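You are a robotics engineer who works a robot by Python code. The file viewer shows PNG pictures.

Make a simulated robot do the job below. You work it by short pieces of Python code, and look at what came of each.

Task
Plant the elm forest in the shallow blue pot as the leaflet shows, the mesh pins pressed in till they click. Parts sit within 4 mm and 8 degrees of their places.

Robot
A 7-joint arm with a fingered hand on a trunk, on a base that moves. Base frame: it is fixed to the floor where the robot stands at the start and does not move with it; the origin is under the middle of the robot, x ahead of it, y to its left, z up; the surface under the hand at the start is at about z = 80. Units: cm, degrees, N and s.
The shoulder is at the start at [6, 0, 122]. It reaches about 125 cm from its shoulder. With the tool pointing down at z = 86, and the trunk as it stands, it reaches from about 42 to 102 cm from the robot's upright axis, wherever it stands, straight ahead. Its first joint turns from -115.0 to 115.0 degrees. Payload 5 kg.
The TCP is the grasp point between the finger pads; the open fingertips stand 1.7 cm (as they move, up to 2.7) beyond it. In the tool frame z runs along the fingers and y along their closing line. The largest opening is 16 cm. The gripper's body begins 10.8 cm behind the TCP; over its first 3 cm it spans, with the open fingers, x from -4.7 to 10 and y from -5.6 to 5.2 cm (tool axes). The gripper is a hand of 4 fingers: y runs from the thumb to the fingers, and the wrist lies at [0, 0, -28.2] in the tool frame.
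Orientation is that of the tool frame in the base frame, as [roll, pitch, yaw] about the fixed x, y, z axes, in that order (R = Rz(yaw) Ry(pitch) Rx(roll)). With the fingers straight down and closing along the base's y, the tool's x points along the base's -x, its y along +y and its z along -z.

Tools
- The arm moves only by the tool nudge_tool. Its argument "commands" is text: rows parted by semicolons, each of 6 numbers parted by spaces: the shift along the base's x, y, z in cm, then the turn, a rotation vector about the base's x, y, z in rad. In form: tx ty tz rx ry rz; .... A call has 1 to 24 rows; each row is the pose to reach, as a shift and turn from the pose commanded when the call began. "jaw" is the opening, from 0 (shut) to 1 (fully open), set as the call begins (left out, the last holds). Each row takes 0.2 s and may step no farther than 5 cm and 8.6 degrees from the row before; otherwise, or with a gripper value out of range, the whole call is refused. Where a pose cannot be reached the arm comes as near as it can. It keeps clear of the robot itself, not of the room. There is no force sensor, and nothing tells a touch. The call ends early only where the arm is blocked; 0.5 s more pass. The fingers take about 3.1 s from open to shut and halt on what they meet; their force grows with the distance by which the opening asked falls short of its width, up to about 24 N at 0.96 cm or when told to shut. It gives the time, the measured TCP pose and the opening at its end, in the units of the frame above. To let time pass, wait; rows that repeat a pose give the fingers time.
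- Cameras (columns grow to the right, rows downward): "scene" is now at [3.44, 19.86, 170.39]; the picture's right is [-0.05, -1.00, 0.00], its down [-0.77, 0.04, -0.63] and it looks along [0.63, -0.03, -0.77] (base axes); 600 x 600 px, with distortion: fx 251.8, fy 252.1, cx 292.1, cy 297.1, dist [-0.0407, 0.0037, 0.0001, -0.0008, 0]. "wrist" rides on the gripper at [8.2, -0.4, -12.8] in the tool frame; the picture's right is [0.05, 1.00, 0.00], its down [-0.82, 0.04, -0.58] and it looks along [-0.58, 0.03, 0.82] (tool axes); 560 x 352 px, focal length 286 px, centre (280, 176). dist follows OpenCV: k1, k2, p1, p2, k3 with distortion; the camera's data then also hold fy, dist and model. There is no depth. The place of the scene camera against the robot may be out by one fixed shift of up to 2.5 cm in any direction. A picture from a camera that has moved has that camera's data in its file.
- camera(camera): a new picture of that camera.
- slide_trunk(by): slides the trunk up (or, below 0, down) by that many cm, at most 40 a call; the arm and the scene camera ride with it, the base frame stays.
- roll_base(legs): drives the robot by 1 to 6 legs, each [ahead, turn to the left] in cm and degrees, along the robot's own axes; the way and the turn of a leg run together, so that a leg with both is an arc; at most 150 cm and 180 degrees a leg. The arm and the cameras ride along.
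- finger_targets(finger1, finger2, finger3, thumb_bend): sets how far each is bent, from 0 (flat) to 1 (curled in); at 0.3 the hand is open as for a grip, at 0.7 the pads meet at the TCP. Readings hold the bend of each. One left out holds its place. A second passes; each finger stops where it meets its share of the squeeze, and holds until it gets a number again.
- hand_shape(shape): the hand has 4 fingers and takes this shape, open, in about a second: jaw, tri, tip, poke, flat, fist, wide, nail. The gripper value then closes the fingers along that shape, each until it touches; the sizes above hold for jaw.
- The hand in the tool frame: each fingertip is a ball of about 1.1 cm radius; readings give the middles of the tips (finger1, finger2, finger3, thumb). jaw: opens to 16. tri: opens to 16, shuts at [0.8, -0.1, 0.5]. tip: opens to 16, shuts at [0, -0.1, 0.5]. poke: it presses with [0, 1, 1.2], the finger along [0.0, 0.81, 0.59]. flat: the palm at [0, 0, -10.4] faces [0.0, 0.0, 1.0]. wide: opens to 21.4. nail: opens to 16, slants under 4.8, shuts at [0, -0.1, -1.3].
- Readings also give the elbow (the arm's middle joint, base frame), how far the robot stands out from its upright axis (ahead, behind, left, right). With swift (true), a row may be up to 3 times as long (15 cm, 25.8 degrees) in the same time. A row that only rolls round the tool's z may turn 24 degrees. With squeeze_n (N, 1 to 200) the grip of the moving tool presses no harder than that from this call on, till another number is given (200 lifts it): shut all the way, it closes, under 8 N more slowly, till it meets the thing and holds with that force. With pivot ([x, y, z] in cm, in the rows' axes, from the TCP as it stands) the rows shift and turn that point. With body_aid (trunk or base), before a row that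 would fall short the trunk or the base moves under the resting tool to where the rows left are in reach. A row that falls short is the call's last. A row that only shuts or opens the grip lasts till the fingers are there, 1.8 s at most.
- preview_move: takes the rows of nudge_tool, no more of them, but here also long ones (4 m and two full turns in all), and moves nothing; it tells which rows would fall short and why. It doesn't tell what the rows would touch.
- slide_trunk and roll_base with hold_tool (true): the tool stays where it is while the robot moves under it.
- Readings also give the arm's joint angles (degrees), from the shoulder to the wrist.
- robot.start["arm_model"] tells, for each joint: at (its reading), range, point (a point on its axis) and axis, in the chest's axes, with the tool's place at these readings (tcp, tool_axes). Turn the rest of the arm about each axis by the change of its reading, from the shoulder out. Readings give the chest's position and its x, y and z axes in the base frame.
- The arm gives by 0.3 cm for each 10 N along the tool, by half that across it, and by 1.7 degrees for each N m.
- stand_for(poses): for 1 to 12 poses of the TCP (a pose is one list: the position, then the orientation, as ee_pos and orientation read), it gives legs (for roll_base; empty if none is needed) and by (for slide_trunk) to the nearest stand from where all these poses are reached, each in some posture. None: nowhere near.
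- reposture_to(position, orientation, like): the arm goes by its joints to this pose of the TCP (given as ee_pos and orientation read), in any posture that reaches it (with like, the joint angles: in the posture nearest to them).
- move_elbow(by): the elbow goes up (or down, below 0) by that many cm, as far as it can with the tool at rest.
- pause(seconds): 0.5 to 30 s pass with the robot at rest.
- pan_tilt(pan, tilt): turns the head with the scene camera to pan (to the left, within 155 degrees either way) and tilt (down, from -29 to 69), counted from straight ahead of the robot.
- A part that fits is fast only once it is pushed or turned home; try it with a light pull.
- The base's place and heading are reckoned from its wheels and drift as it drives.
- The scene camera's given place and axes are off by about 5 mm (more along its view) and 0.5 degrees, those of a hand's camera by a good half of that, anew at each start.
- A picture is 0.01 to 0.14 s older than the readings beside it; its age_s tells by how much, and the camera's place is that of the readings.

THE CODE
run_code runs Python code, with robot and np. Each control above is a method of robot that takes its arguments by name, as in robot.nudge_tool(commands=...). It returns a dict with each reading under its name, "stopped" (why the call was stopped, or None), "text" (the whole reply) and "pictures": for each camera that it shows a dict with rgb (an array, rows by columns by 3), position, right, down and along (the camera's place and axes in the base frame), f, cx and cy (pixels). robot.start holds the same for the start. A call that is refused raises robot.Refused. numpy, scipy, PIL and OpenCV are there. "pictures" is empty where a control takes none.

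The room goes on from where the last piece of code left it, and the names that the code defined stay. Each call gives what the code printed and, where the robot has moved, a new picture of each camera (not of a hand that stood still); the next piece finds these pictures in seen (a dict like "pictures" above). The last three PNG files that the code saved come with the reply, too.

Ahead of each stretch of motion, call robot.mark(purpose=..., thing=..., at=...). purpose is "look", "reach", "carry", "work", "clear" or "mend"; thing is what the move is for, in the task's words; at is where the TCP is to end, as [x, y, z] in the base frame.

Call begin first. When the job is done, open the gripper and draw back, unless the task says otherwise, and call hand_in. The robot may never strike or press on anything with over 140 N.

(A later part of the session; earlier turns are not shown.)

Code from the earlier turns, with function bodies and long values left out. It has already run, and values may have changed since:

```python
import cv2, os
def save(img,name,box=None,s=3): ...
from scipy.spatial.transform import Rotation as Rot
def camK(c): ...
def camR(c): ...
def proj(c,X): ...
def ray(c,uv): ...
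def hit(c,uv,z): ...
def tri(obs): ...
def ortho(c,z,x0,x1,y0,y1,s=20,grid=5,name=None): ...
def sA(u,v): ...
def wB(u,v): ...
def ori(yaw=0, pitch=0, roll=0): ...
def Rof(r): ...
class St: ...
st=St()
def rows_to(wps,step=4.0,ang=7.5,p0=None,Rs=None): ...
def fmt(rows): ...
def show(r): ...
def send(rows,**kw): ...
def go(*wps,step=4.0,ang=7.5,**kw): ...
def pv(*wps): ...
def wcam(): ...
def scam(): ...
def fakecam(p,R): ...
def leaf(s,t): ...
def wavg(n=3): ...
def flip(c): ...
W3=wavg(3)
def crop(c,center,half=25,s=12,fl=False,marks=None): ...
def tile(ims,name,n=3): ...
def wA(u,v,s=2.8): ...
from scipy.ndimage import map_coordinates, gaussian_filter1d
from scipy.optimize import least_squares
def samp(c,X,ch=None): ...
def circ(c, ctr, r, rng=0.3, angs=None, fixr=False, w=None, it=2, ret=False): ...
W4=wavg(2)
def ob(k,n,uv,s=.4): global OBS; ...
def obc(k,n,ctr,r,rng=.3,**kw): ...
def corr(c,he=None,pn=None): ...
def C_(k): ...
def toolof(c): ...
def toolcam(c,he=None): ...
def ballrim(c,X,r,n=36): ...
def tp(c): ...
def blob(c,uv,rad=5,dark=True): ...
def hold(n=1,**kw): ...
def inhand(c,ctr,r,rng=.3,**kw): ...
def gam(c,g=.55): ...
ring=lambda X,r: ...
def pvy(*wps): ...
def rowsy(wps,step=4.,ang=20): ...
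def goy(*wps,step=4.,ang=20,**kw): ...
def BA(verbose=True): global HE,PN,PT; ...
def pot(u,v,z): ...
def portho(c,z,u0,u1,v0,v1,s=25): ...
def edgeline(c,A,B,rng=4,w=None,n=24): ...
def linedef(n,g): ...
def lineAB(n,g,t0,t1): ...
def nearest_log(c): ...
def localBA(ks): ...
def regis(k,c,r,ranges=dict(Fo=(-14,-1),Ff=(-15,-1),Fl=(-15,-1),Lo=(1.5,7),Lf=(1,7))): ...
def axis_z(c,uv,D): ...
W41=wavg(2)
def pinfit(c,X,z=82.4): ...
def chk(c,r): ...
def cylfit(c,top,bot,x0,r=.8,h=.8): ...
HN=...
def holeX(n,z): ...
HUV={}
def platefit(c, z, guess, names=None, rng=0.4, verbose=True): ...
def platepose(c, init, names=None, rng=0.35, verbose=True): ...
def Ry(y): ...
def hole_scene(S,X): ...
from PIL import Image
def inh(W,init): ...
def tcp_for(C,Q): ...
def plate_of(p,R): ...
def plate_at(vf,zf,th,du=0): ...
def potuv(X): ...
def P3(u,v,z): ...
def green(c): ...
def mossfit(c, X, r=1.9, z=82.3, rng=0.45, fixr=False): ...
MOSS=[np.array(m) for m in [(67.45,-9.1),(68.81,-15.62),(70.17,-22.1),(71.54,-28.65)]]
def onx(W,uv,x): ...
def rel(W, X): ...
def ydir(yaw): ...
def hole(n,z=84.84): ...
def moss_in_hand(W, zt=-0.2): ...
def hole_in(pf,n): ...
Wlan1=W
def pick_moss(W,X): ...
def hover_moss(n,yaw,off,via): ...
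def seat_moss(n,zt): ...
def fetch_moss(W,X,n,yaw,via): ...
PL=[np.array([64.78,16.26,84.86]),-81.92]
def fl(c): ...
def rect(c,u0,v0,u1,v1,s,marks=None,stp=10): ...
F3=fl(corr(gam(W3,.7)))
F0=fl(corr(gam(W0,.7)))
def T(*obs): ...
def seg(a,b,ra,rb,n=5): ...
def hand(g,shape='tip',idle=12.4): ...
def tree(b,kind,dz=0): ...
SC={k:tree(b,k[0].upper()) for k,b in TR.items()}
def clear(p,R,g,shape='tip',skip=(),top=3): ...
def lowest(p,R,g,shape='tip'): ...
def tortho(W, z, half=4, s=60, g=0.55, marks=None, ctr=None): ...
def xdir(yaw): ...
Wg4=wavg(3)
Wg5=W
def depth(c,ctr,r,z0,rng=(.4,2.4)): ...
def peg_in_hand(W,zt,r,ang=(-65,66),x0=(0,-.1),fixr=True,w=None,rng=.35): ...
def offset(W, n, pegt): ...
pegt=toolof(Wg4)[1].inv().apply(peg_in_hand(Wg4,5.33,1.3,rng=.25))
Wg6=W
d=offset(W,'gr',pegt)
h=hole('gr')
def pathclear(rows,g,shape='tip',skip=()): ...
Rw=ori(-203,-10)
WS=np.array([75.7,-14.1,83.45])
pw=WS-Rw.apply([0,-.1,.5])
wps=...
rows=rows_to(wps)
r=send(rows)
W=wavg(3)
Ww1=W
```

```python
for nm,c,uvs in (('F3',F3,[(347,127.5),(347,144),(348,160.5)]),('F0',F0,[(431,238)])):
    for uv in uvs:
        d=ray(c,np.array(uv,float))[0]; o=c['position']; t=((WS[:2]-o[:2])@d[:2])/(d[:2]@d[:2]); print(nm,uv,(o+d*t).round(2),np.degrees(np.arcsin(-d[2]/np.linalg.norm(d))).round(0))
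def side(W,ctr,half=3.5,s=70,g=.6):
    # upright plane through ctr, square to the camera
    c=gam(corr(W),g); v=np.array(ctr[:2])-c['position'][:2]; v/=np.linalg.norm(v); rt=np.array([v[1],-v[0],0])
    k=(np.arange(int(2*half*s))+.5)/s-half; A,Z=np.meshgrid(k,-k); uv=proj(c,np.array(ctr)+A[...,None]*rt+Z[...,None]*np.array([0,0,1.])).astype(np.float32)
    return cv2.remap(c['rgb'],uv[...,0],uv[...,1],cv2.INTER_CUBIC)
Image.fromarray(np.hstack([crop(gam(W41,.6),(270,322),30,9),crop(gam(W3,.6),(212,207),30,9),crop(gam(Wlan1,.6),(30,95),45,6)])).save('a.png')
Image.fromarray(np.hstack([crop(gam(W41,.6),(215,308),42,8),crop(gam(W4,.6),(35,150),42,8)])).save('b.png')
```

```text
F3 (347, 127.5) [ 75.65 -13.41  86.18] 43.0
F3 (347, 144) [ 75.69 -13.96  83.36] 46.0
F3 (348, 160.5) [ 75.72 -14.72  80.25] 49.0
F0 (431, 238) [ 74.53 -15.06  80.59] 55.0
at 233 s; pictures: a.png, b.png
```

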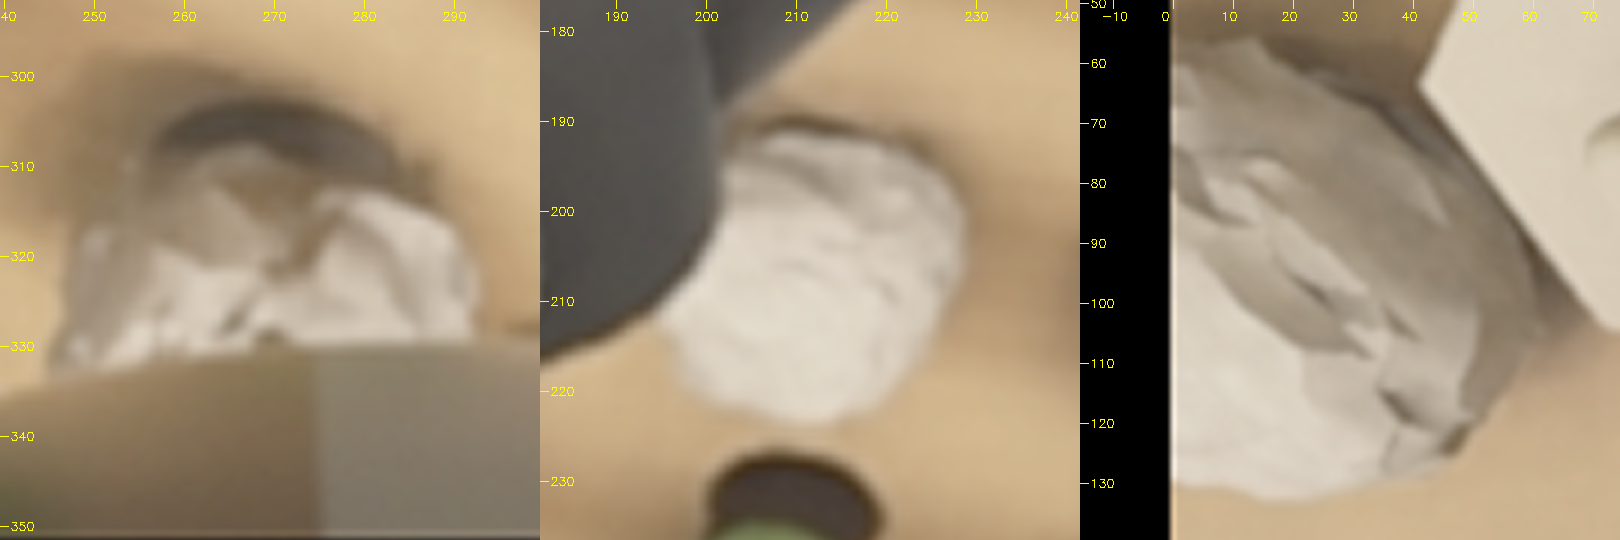

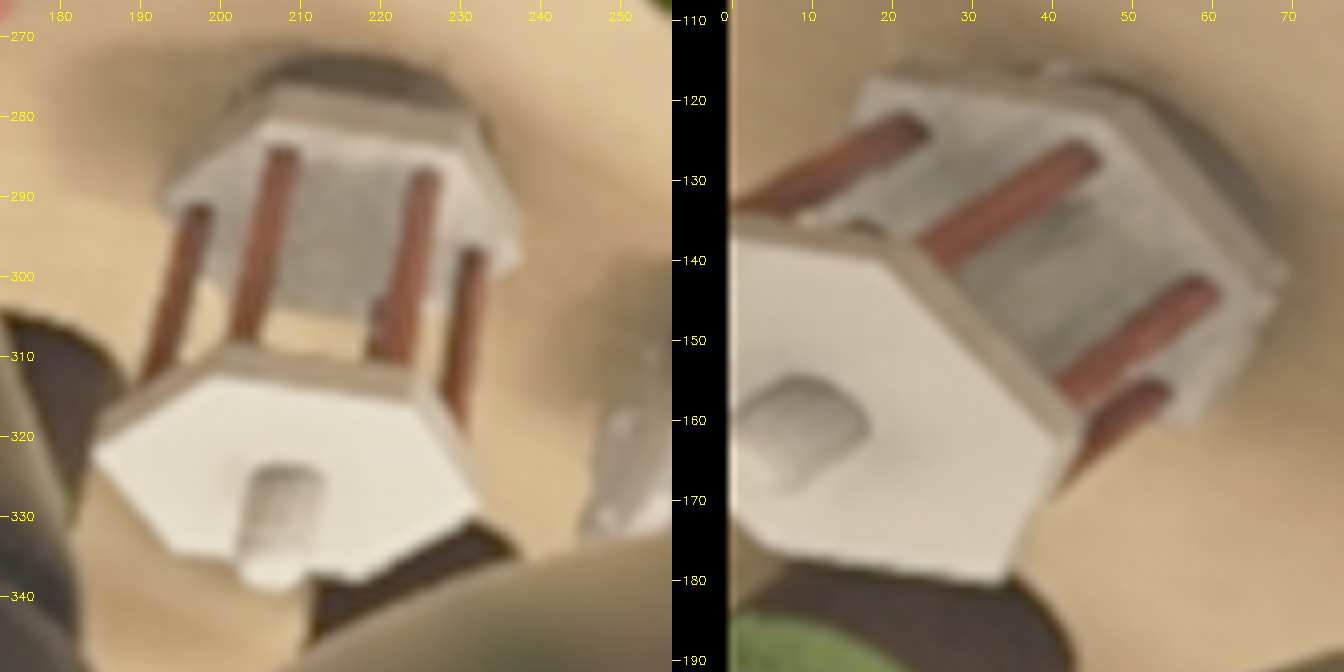

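```python
ctr=WS+.1*ydir(-203)+.15*xdir(-203); ctr[2]=83.52
tgt=st.p+(ctr-Rw.apply([0,-.13,.5])-toolof(W)[0]); tgt[2]=84.0; print(tgt,toolof(W)[0]-st.p)
print(pathclear(rows_to([(tgt+[-.15,.05,2],Rw,1.3),(tgt,Rw,1)]),5.6,skip=('white',)))
r=go((tgt+[-.1,.05,2],Rw,1.4),(tgt,Rw,1)); print(r['fingertips'])
Ww2=wavg(3)
r=hold(1,jaw=0,squeeze_n=8); print(r['fingertips'])
Ww3=wavg(3)
Image.fromarray(np.hstack([crop(gam(Ww2),(280,155),80,5),crop(gam(Ww3),(280,155),80,5)])).save('a.png')
```

```text
[ 75.811 -14.104  84.   ] [-0.143 -0.232 -0.117]
[((0.3, 'thumb', 's1'), 5), ((0.4, 'thumb', 's1'), 4), ((0.7, 'thumb', 's1'), 2)]
t 234.8 pos [75.89, -14.18, 84.07] err [ 0.08 -0.08  0.07] rot err [ 0.   0.1 -0.2] gap 5.57 bend [0.02, 0.56, 0.02, 0.56] stopped None
[[3.01, 12.35, -1.27], [-0.04, 3.77, 0.62], [-3.01, 12.2, -1.25], [0.04, -4.05, 0.36]]
t 236.3 pos [75.9, -14.17, 84.03] err [ 0.09 -0.07  0.03] rot err [ 0.   0.1 -0.2] gap 4.23 bend [0.14, 0.6, 0.14, 0.59] stopped None
[[3.0, 11.1, -0.29], [0.06, 3.06, 0.64], [-3.02, 10.84, -0.21], [0.06, -3.39, 0.43]]
at 236 s; pictures: scene, wrist, a.png
```

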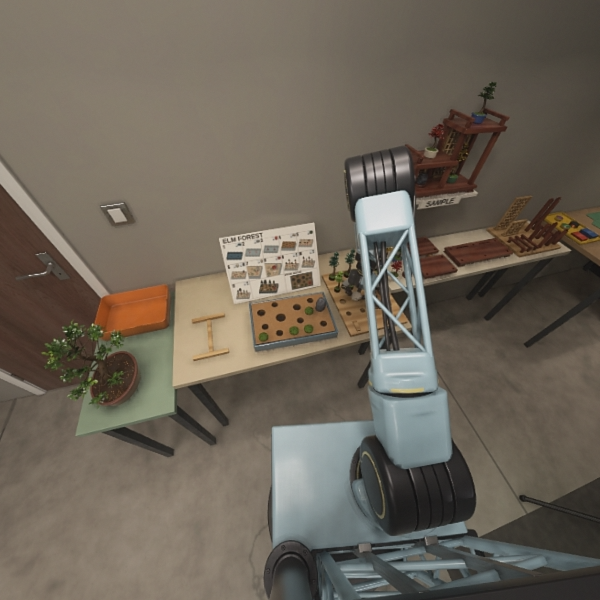

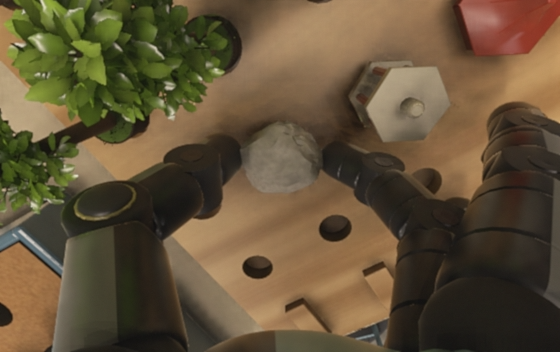

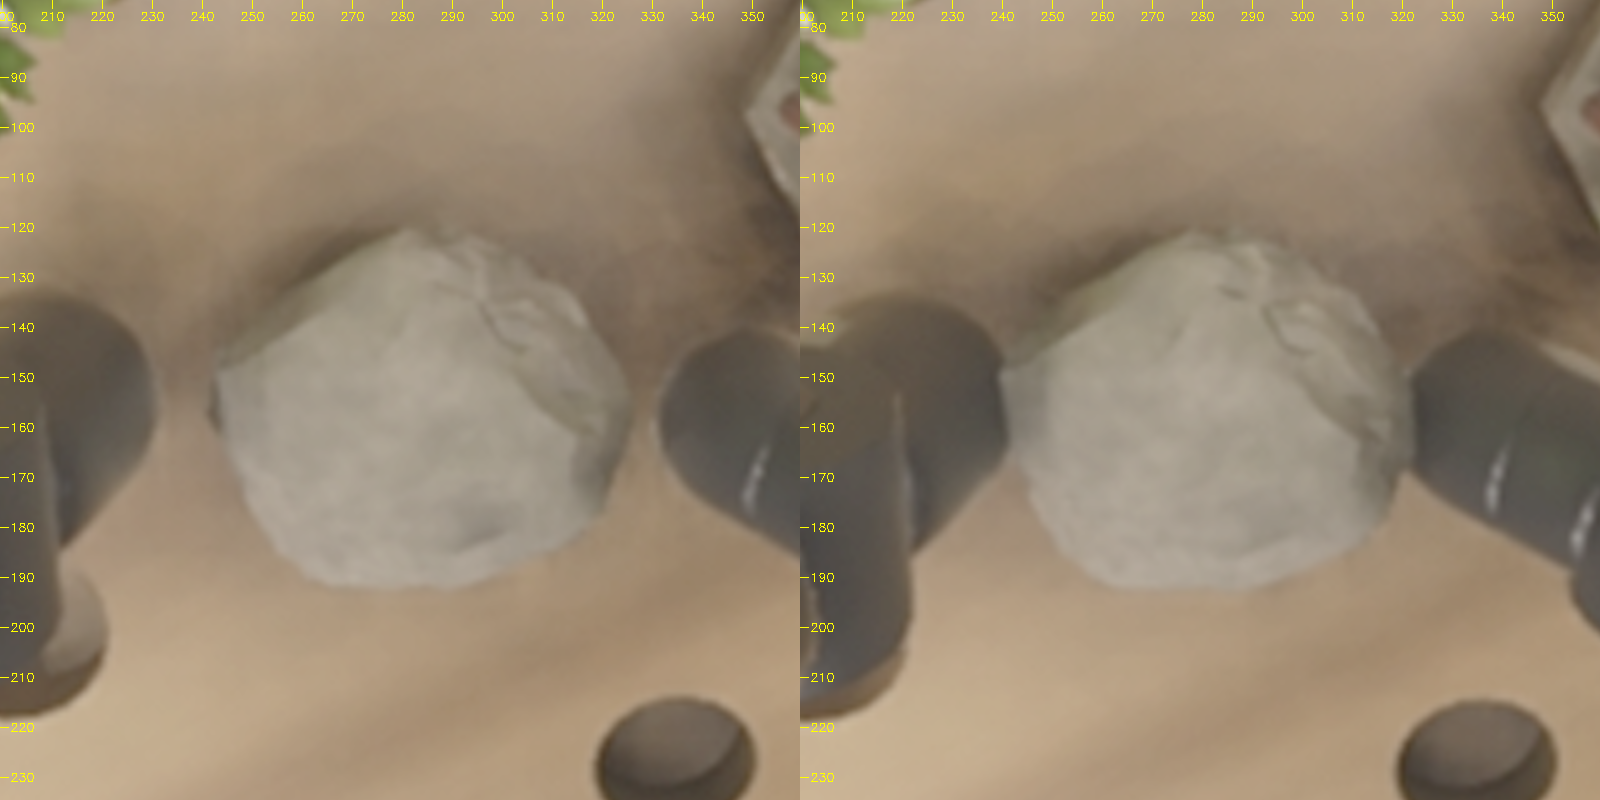

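```python
h=hole('wr'); robot.mark(purpose='carry',thing='white stone',at=[*h[:2].round(1),86.6])
pz=st.p.copy(); Rpick=st.R
r=go((pz+[0,0,1.8],Rw,.6),(pz+[-2,-.3,6],Rw,2)); print(r['fingertips'])
Ww4=wavg(3); assert r['finger_gap']>3.8
th=circ(corr(Ww4),[75.7,-14.1,81.65],1.515,.4); print('tray hole',th)
def link(Wa,Wb,pts,r=1.16):
    # shift of picture Wb's frame against Wa's, from moss holes of the tray
    o=[]
    for X in pts:
        a=circ(corr(Wa),[*X,81.65],r,.35,fixr=True); b=circ(corr(Wb),[*X,81.65],r,.35,fixr=True); print(a[0][:2],a[2].round(3),b[0][:2],b[2].round(3)); o.append(b[0]-a[0])
    return np.mean(o,0)
sh=link(Ww2,Ww4,MOSS[:2]); print(sh)
p2,R2=toolof(Ww2); peg0=R2.inv().apply(np.r_[(th[0]-sh)[:2],80.55]-p2); print('peg before closing',peg0)
Image.fromarray(np.hstack([crop(gam(w),(280,135),80,4) for w in (Ww2,Ww3,Ww4)])).save('a.png')
```

```text
t 238.0 pos [73.8, -14.35, 90.08] err [-0.01  0.05  0.08] rot err [ 0.1 -0.  -0.2] gap 4.23 bend [0.25, 0.6, 0.15, 0.59] stopped None
[[2.98, 9.6, 0.39], [0.06, 3.06, 0.64], [-3.02, 10.84, -0.21], [0.06, -3.39, 0.43]]
tray hole (array([ 75.806, -14.208,  81.65 ]), np.float64(1.5105546490257389), np.float64(0.001683788836496003))
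[67.609 -9.176] 0.015 [67.611 -9.125] 0.015
[ 68.989 -15.707] 0.001 [ 68.816 -15.306] 0.114
[-0.085  0.226  0.   ]
peg before closing [-0.477  0.138  3.31 ]
at 238 s; pictures: scene, wrist, a.png
```

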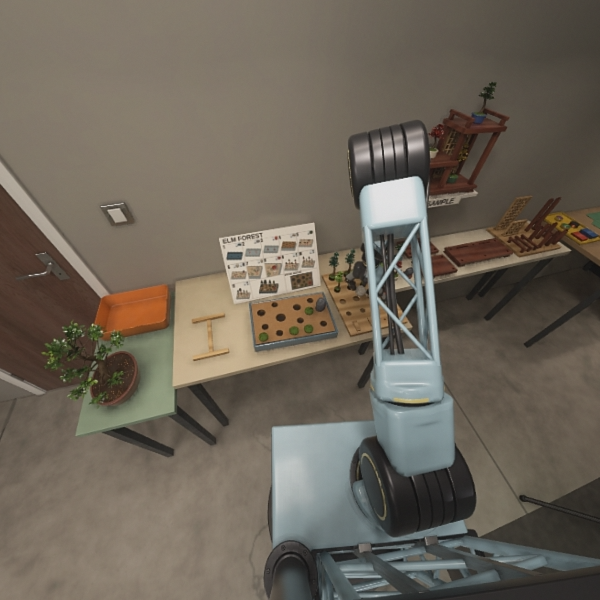

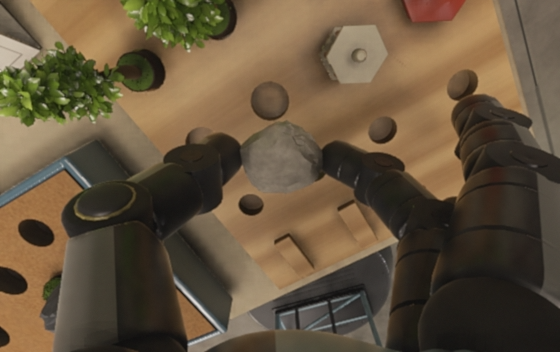

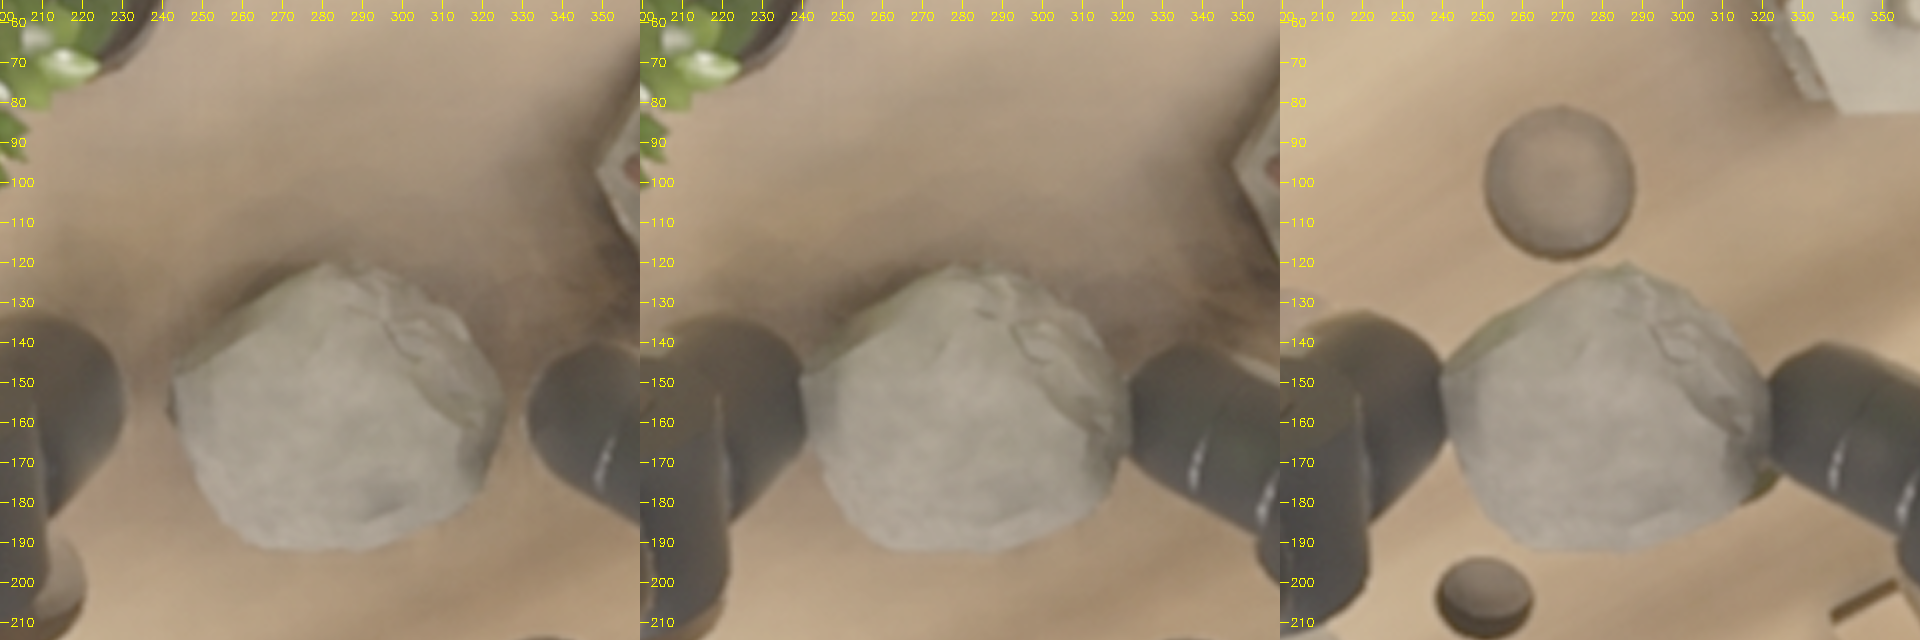

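```python
sh=link(Ww2,Ww4,MOSS[:1])
p2,R2=toolof(Ww2); peg0=R2.inv().apply(np.r_[(th[0]-sh)[:2],80.55]-p2); print('peg before closing',peg0)
def ecc(Wa,Wb,box,mode=cv2.MOTION_EUCLIDEAN):
    u0,v0,u1,v1=box; f=lambda w:(lambda g:g-cv2.GaussianBlur(g,(0,0),3))(w['rgb'].astype(np.float32).mean(2))
    A=f(Wa)[v0:v1,u0:u1]; B=f(Wb); M=np.array([[1,0,u0],[0,1,v0]],np.float32)
    cc,M=cv2.findTransformECC(A,B,M,mode,(3,200,1e-6),None,1); c0=np.array([(u1-u0)/2,(v1-v0)/2,1]); return round(cc,2),(M@c0-c0[:2]-[u0,v0]).round(2),np.degrees(np.arctan2(M[1,0],M[0,0])).round(1)
print(ecc(Ww2,Ww3,(282,128,316,168)),ecc(Ww2,Ww4,(282,128,316,168)))
pegt=peg0+[0,-.13,0]
Rp=ori(-207.4,-10); tgt=hole('wr')+[0,0,2.4]-Rp.apply(pegt); print(tgt)
rows=rows_to([(np.array([62,-6,91.]),ori(-205,-10),4),(np.array([56,6,91.]),ori(-206,-10),4),(tgt,Rp,3.5)])
print(pathclear(rows,4.3,skip=('white',)))
r=send(rows); st.yaw=-207.4
W=wavg(3); Ww5=W; d=offset(W,'wr',pegt); print(ecc(Ww2,Ww5,(282,128,316,168)))
```

```text
[67.609 -9.176] 0.015 [67.611 -9.125] 0.015
peg before closing [-0.623  0.011  3.284]
Traceback (most recent call last):
  File "code140", line 8, in <module>
    print(ecc(Ww2,Ww3,(282,128,316,168)),ecc(Ww2,Ww4,(282,128,316,168)))
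          ~~~^^^^^^^^^^^^^^^^^^^^^^^^^^^
  File "code140", line 7, in ecc
    cc,M=cv2.findTransformECC(A,B,M,mode,(3,200,1e-6),None,1); c0=np.array([(u1-u0)/2,(v1-v0)/2,1]); return round(cc,2),(M@c0-c0[:2]-[u0,v0]).round(2),np.degrees(np.arctan2(M[1,0],M[0,0])).round(1)
         ~~~~~~~~~~~~~~~~~~~~^^^^^^^^^^^^^^^^^^^^^^^^^^^^^^^^
cv2.error: OpenCV(4.12.0) /io/opencv/modules/video/src/ecc.cpp:589: error: (-7:Iterations do not converge) The algorithm stopped before its convergence. The correlation is going to be minimized. Images may be uncorrelated or non-overlapped in function 'findTransformECC'
at 238 s; pictures: none, as the robot has not moved
```

```python
def tm(Wa,Wb,box,m=8,k=4):
    u0,v0,u1,v1=box; f=lambda w:cv2.resize((lambda g:g-cv2.GaussianBlur(g,(0,0),4))(w['rgb'].astype(np.float32).mean(2)),None,fx=k,fy=k,interpolation=cv2.INTER_CUBIC)
    A=f(Wa)[v0*k:v1*k,u0*k:u1*k]; B=f(Wb)[(v0-m)*k:(v1+m)*k,(u0-m)*k:(u1+m)*k]
    s=cv2.matchTemplate(B,A,cv2.TM_CCOEFF_NORMED); _,mx,_,loc=cv2.minMaxLoc(s); return round(mx,2),np.array(loc)/k-m
bx=(284,128,312,166)
print(tm(Ww2,Ww3,bx),tm(Ww2,Ww4,bx),tm(Ww2,Ww4,(255,178,310,198)))
pegt=peg0+[0,-.13,0]
Rp=ori(-207.4,-10); tgt=hole('wr')+[0,0,2.4]-Rp.apply(pegt); print(tgt)
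rows=rows_to([(np.array([62,-6,91.]),ori(-205,-10),4),(np.array([56,6,91.]),ori(-206,-10),4),(tgt,Rp,3.5)])
pc=pathclear(rows,4.3,skip=('white',)); print(pc); assert pc[0][0][0]>1
r=send(rows); st.yaw=-207.4
W=wavg(3); Ww5=W; d=offset(W,'wr',pegt); print(tm(Ww4,Ww5,bx))
```

```text
(0.88, array([-3.5 ,  0.75])) (0.83, array([-3.5,  1. ])) (0.29, array([ 2.25, -2.  ]))
[57.189 21.406 90.583]
[((2.8, 'thumb', 'mC'), 9), ((2.9, 'f2', 'mC'), 11), ((3.0, 'thumb', 'mD'), 7)]
t 241.0 pos [57.3, 21.41, 90.78] err [0.11 0.   0.2 ] rot err [-0.3  0.1  0. ] gap 4.22 bend [0.25, 0.6, 0.15, 0.59] stopped None
['M1'] at given z [64.78 16.26] yaw -81.96 scale 1.0035 -> z 84.93 [64.774 16.27 ] res 0.0
hole - peg [-0.13  0.06 -2.5 ] in tool [-0.57 -0.01  2.44]
(0.83, array([-0.25, -0.25]))
at 241 s; pictures: scene, wrist
```

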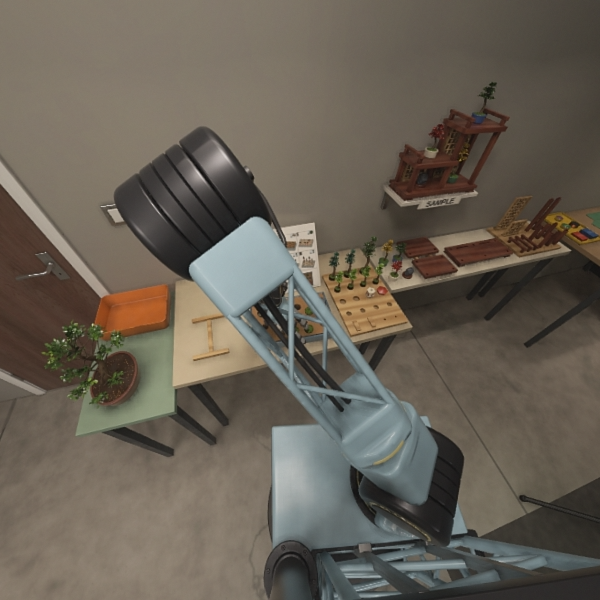

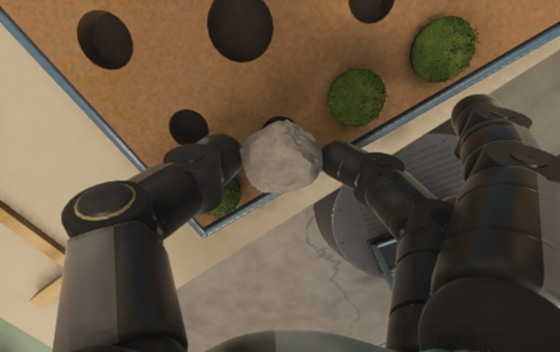

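```python
FREE=['M1','S1','L','S3','wr','lan','S2','M2','S4']
def platefit2(W,names=None,verbose=True):
    c=corr(W); C=PL[0].copy(); a=PL[1]
    for it in range(3):
        Q=Rot.from_euler('z',a,degrees=True); E=[]
        for n in (names or FREE):
            r_=HN[n][2]*.97; X=C+Q.apply([*HUV[n],0]); A_=np.radians(np.arange(0,360,6)); D=np.c_[np.cos(A_),np.sin(A_),0*A_]
            if (X-c['position'])@c['along']<3: continue
            rs=r_+np.linspace(-.45,.45,37); XX=X+D[:,None]*rs[None,:,None]; uv=proj(c,XX)
            ins=(uv[...,0].min(1)>1)&(uv[...,0].max(1)<558)&(uv[...,1].min(1)>1)&(uv[...,1].max(1)<330)
            if ins.sum()<5: continue
            XX=XX[ins]; I=samp(c,XX); G=gaussian_filter1d(I,1.5,axis=1,order=1,mode='nearest')@np.array([1,.3,0]); k=G[:,3:-3].argmax(1)+3
            o=I[:,-3:].mean(1); i_=I[:,:3].mean(1); ok=(o[:,0]>1.25*o[:,1])&(o[:,0]>1.7*i_[:,0])&(o[:,0]>60)&(i_[:,0]>=i_[:,1]*.95)
            if ok.sum()>=8: E.append((n,ray(c,proj(c,XX[np.arange(len(k)),k][ok]))))
        def f(x):
            Q=Rot.from_euler('z',x[3],degrees=True); r=[]
            for n,d in E:
                Y=Q.inv().apply(c['position']+d*((x[2]-c['position'][2])/d[:,2])[:,None]-x[:3]); r.append(np.hypot(Y[:,0]-HUV[n][0],Y[:,1]-HUV[n][1])-HN[n][2]*.97)
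            return np.concatenate(r+[(x-np.r_[PL[0],PL[1]])*[.02,.02,.1,.05]])
        s=least_squares(f,np.r_[C,a],loss='cauchy',f_scale=.03); C=s.x[:3]; a=s.x[3]
    if verbose: print([(n,len(d)) for n,d in E],C.round(2),a.round(2),'res',np.median(np.abs(s.fun)).round(3))
    return C,a
def offset(W,n,pegt):
    pf=platefit2(W); p,R=toolof(W); d=hole_in(pf,n)-(p+R.apply(pegt))
    print('hole - peg',d.round(2),'in tool',R.inv().apply(d).round(2)); return d
pegt=peg0+[-.02,-.15,0]
d=offset(Ww5,'wr',pegt)
r=go((st.p+d+[0,0,.35],Rp,1.3))
W=wavg(3); Ww6=W; d=offset(W,'wr',pegt)
```

```text
[('M1', 60), ('L', 41), ('S3', 43), ('S4', 26)] [64.74 16.26 84.98] -82.04 res 0.023
hole - peg [-0.14  0.03 -2.45] in tool [-0.56  0.02  2.39]
t 241.8 pos [57.11, 21.44, 88.77] err [0.06 0.01 0.29] rot err [-0.2  0.1  0.1] gap 4.22 bend [0.25, 0.6, 0.15, 0.59] stopped None
[('M1', 47), ('L', 37), ('S3', 40), ('S4', 15)] [64.7  16.28 84.93] -82.05 res 0.019
hole - peg [ 0.09 -0.   -0.34] in tool [ 0.02 -0.04  0.35]
at 242 s; pictures: scene, wrist
```

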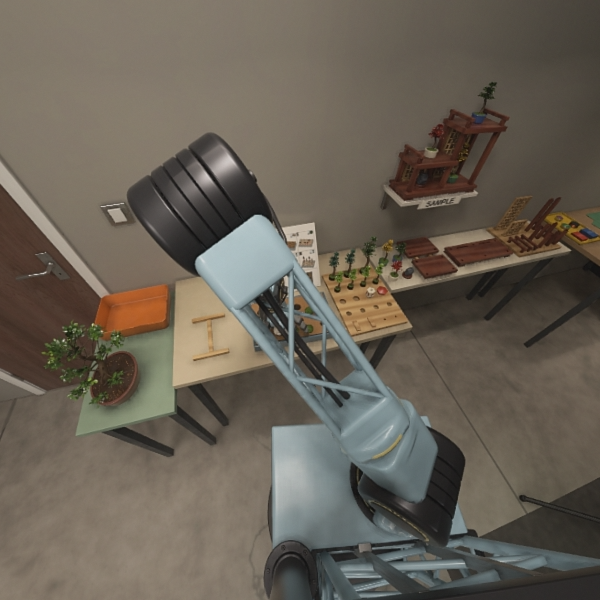

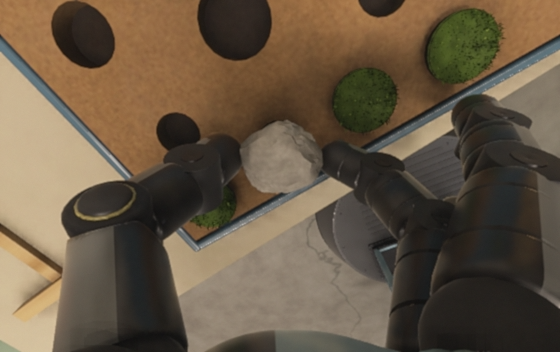

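```python
r=go((st.p+[.06,0,-.85],Rp,.3))
W=wavg(3); d=offset(W,'wr',pegt); t_=tm(Ww5,W,bx); print(t_)
if np.abs(t_[1]).max()<2.1:
    r=go((st.p+[0,0,d[2]-1.72],Rp,.45))
    W=wavg(3); d=offset(W,'wr',pegt); print(tm(Ww5,W,bx))
Image.fromarray(np.hstack([crop(gam(w),(280,150),80,5) for w in (Ww5,W)])).save('a.png')
```

```text
t 242.6 pos [57.28, 21.31, 87.71] err [ 0.17 -0.12  0.08] rot err [-0.2  0.1  0.1] gap 4.22 bend [0.25, 0.6, 0.15, 0.59] stopped None
[('M1', 47), ('L', 37), ('S3', 39), ('S4', 17)] [64.82 16.31 84.92] -81.97 res 0.022
hole - peg [-0.03  0.02  0.57] in tool [ 0.06  0.   -0.57]
(0.98, array([0., 0.]))
t 243.4 pos [57.15, 21.42, 86.86] err [ 0.04 -0.01  0.38] rot err [-0.  -0.2  0.2] gap 4.27 bend [0.25, 0.6, 0.15, 0.59] stopped None
[('M1', 45), ('L', 36), ('S3', 38), ('S4', 11)] [64.83 16.37 85.  ] -81.92 res 0.022
hole - peg [ 0.05 -0.03  1.46] in tool [ 0.31  0.01 -1.42]
(0.96, array([0.5, 0. ]))
at 243 s; pictures: scene, wrist, a.png
```

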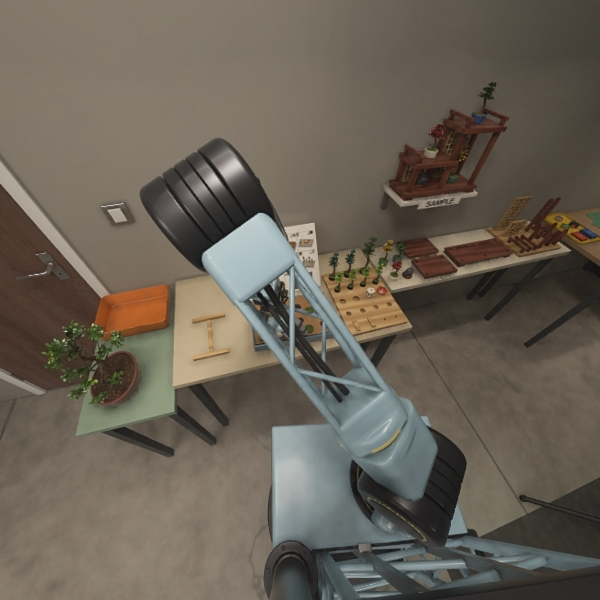

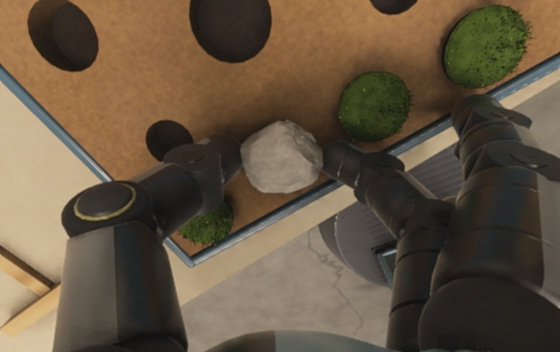

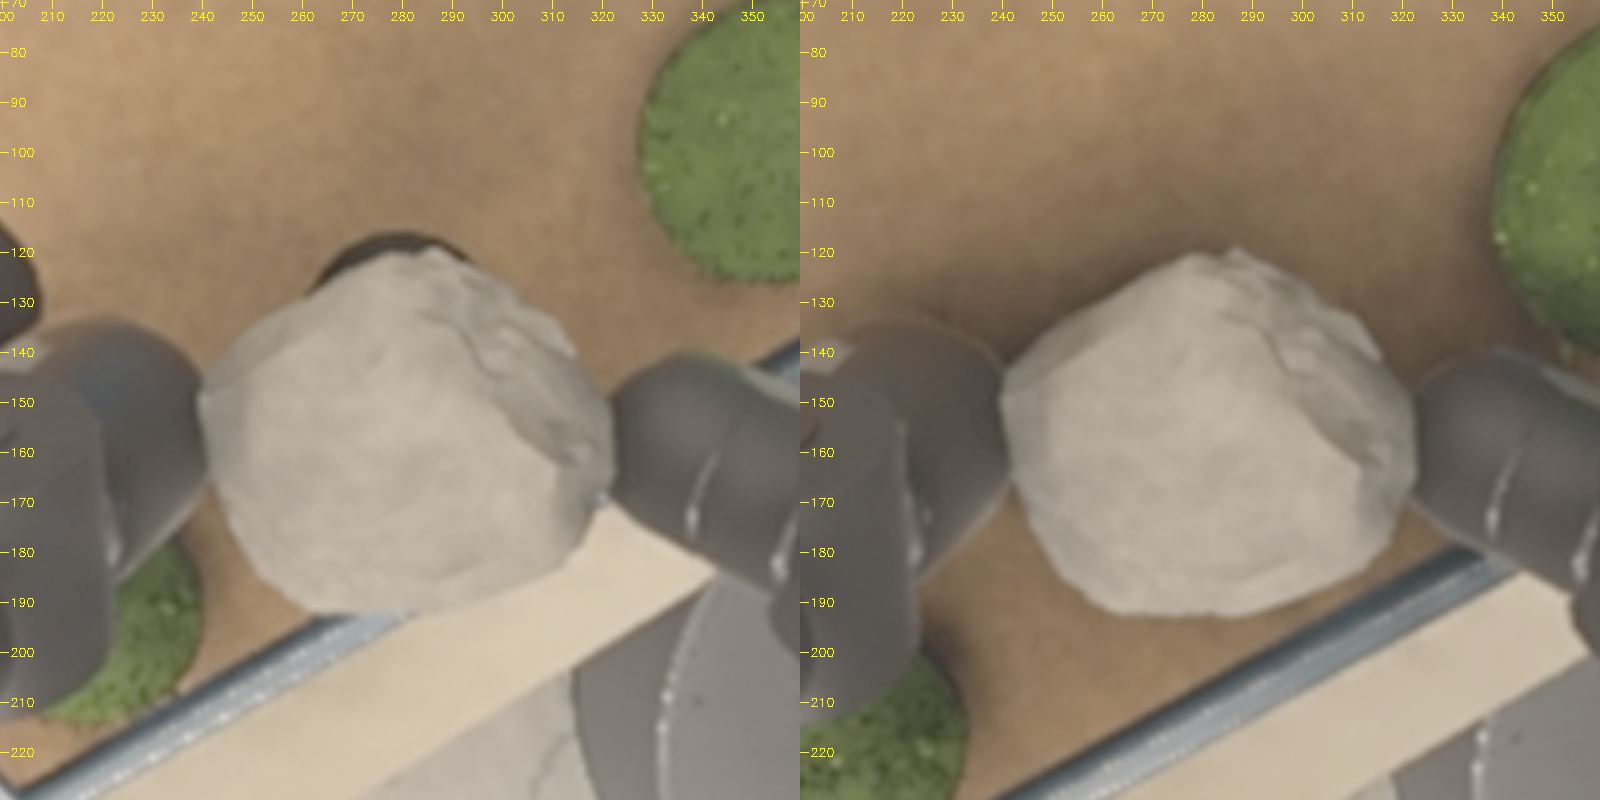

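```python
robot.mark(purpose='clear',thing='white stone',at=list((st.p+[0,0,3.5]).round(1)))
Wpre=W
q=st.p+[0,0,.25]; r=send([(q,Rp),(q,Rp)],jaw=5.3/16,squeeze_n=200)
if r['finger_gap']<4.9: r=hold(1,jaw=5.3/16)
W=wavg(3); Ww8=W; print(tm(Wpre,W,bx)); offset(W,'wr',pegt)
Image.fromarray(np.hstack([crop(gam(w),(280,150),80,5) for w in (Wpre,W)])).save('a.png')
h=hole('wr'); SC['white']=np.array([[*h[:2],85.6,2.4]])
Image.fromarray(np.hstack([ortho(gam(corr(w),.7),85.25,73.5,80.5,-24,-17,s=80,grid=1) for w in (Ww1,Ww3,Ww4)])).save('b.png')
```

```text
t 244.3 pos [57.13, 21.38, 86.87] err [ 0.02 -0.05  0.14] rot err [ 0.  -0.1  0.1] gap 4.7 bend [0.25, 0.59, 0.15, 0.58] stopped None
t 244.9 pos [57.12, 21.38, 86.86] err [ 0.01 -0.05  0.13] rot err [-0.  -0.1  0.2] gap 5.41 bend [0.25, 0.57, 0.15, 0.57] stopped None
(0.9, array([ 2. , -2.5]))
[('M1', 45), ('L', 36), ('S3', 36), ('S4', 9)] [64.82 16.36 85.  ] -81.94 res 0.024
hole - peg [ 0.08 -0.    1.44] in tool [ 0.32 -0.03 -1.41]
at 245 s; pictures: scene, wrist, a.png, b.png
```

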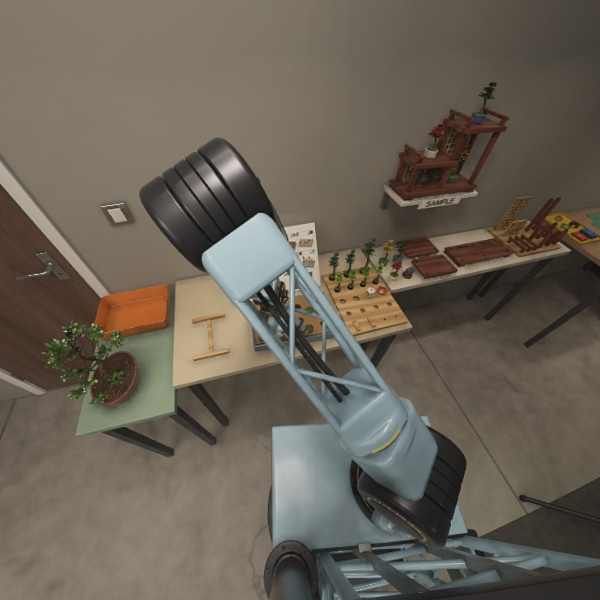

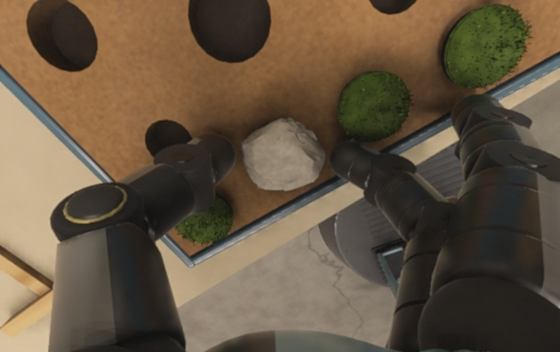

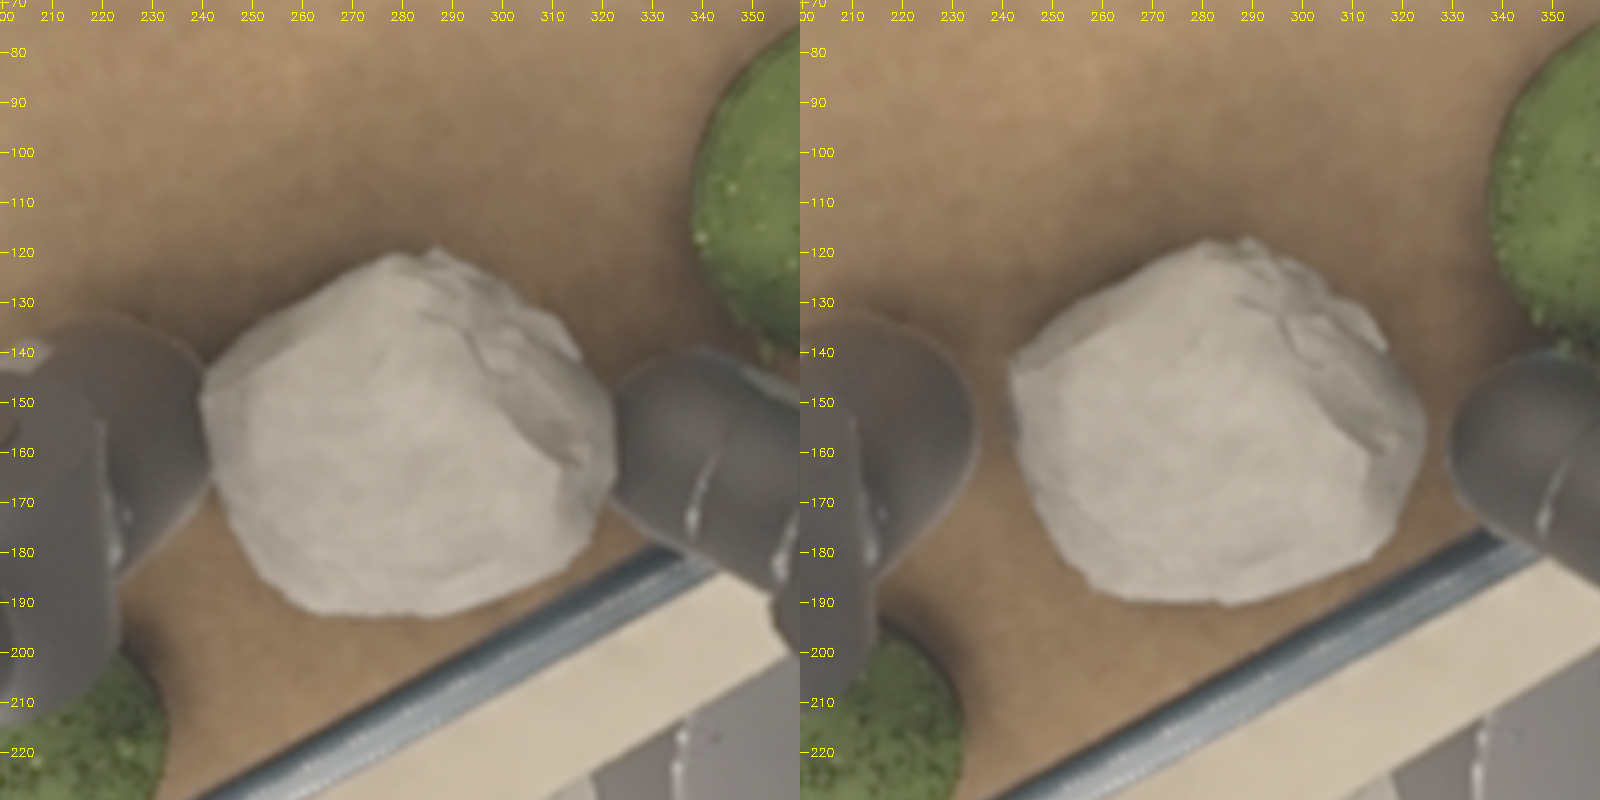

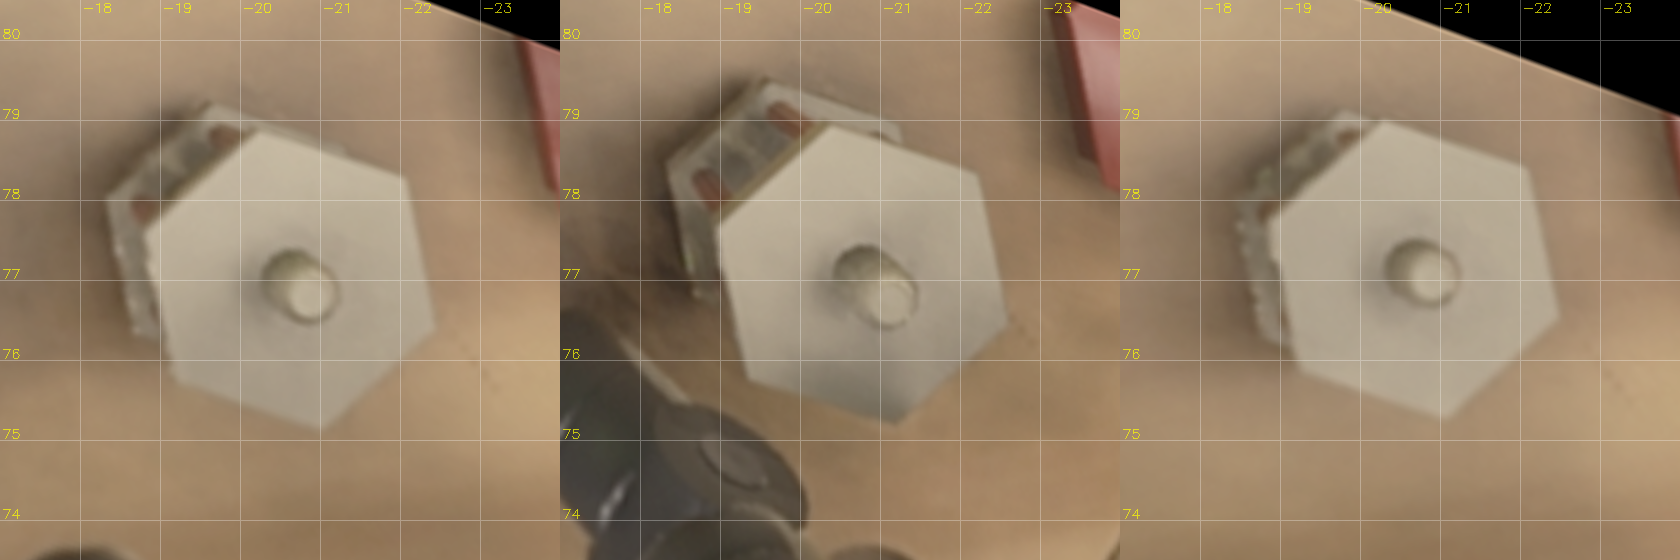

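```python
LC=np.array([77.08,-20.67]); Rl=ori(-167.5)
hv=np.r_[LC+.12*ydir(-167.5)[:2],88.8]
wps=[(st.p+[0,0,3.2],st.R,1.6),(np.array([56.5,10,91.]),ori(-197,-6),4),(np.array([62,-6,91]),ori(-183,-2),4),(np.array([74.5,-19,89.8]),Rl,4),(hv,Rl,3)]
rows=rows_to(wps); pc=pathclear(rows[2:],4.8); print(pc, clear(np.r_[hv[:2],84.45],Rl,4.6,skip=('lant',)), clear(hole('lan',86.9),ori(-171.9),4.4,skip=('lant',)))
assert pc[0][0][0]>.7
robot.mark(purpose='reach',thing='lantern',at=[*LC,84.45])
r=send(rows[:3]); r=send(rows[3:],jaw=4.6/16) if False else send(rows[3:],jaw=4.6/16); st.yaw=-167.5
W=wavg(3); Wl1=W; save(W['rgb'],'w.png',None,2)
Image.fromarray(np.hstack([tortho(W,85.25),tortho(W,82.2,ctr=[78.5,-27.1])])).save('a.png')
```

```text
[((0.8, 'thumb', 'white'), 0), ((1.6, 'idle', 's4'), 14), ((2.1, 'f2', 'lant'), 13)] [(0.3, 'f2', 'roof'), (1.0, 'cam', 's3'), (1.0, 'idle', 's4')] [(0.8, 'thumb', 'mD'), (4.0, 'thumb', 'mA'), (4.7, 'f2', 'grey')]
t 246.0 pos [56.98, 17.6, 90.33] err [ 0.08 -0.02  0.04] rot err [ 0.2 -0.2  0.2] gap 5.34 bend [0.04, 0.57, 0.04, 0.57] stopped None
t 249.3 pos [77.3, -20.79, 88.75] err [ 0.19 -0.   -0.05] rot err [ 0.1  0.  -0.3] gap 4.64 bend [0.03, 0.58, 0.02, 0.58] stopped None
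at 249 s; pictures: scene, wrist, w.png, a.png
```

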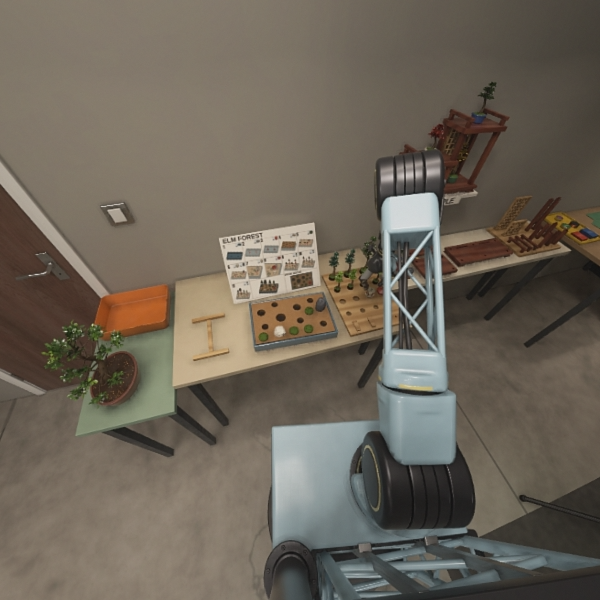

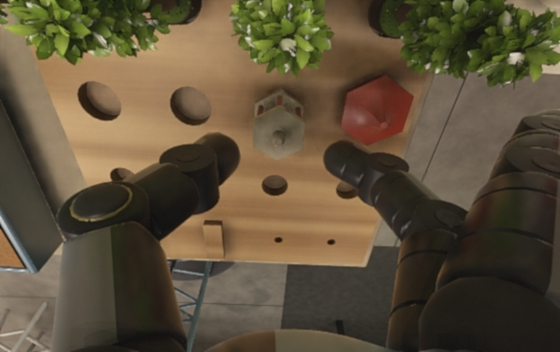

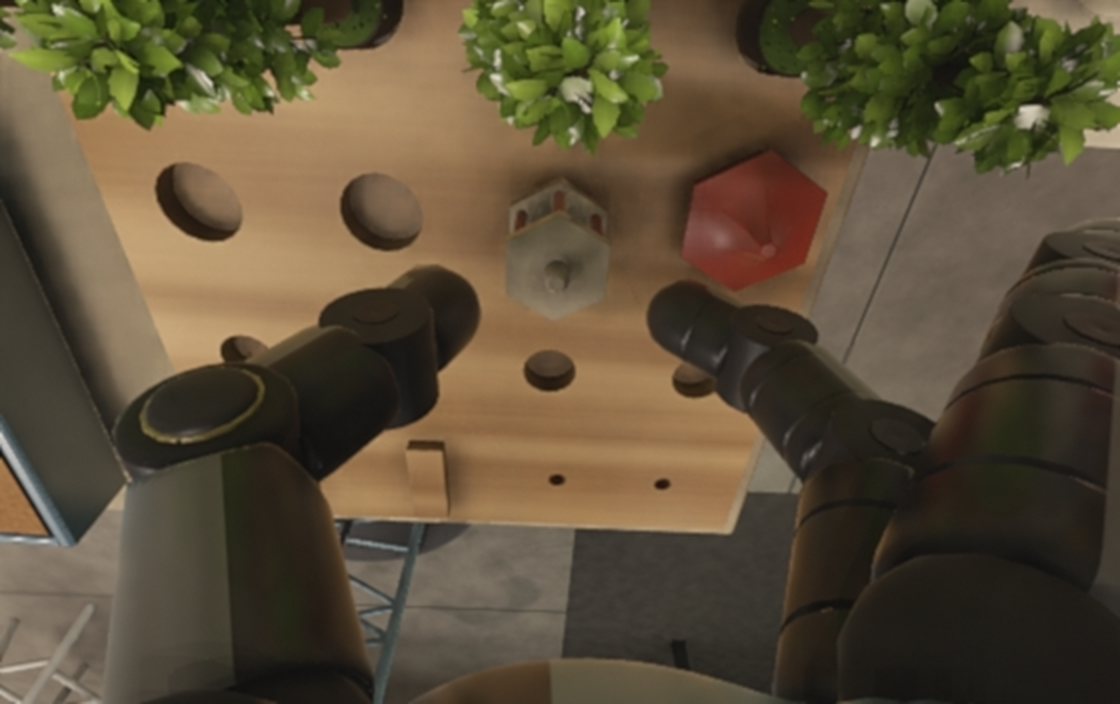

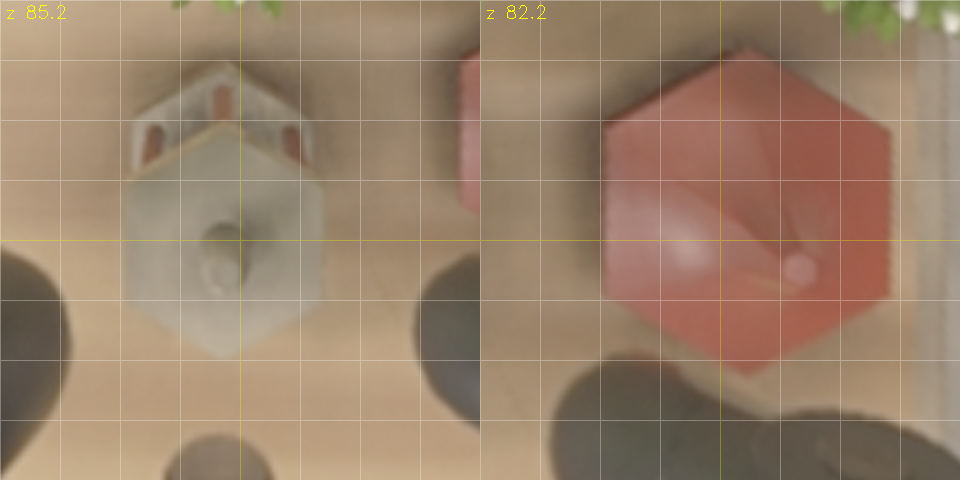

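```python
Image.fromarray(np.hstack([rect(gam(Wl1,.7),335,70,420,150,10),rect(gam(Ww3,.7),440,0,560,80,10)])).save('a.png')
Image.fromarray(np.hstack([rect(gam(Wlan1,.7),175,0,300,70,8),rect(gam(W41,.7),140,220,200,290,8)])).save('b.png')
```

```text
at 249 s; pictures: b.png
```

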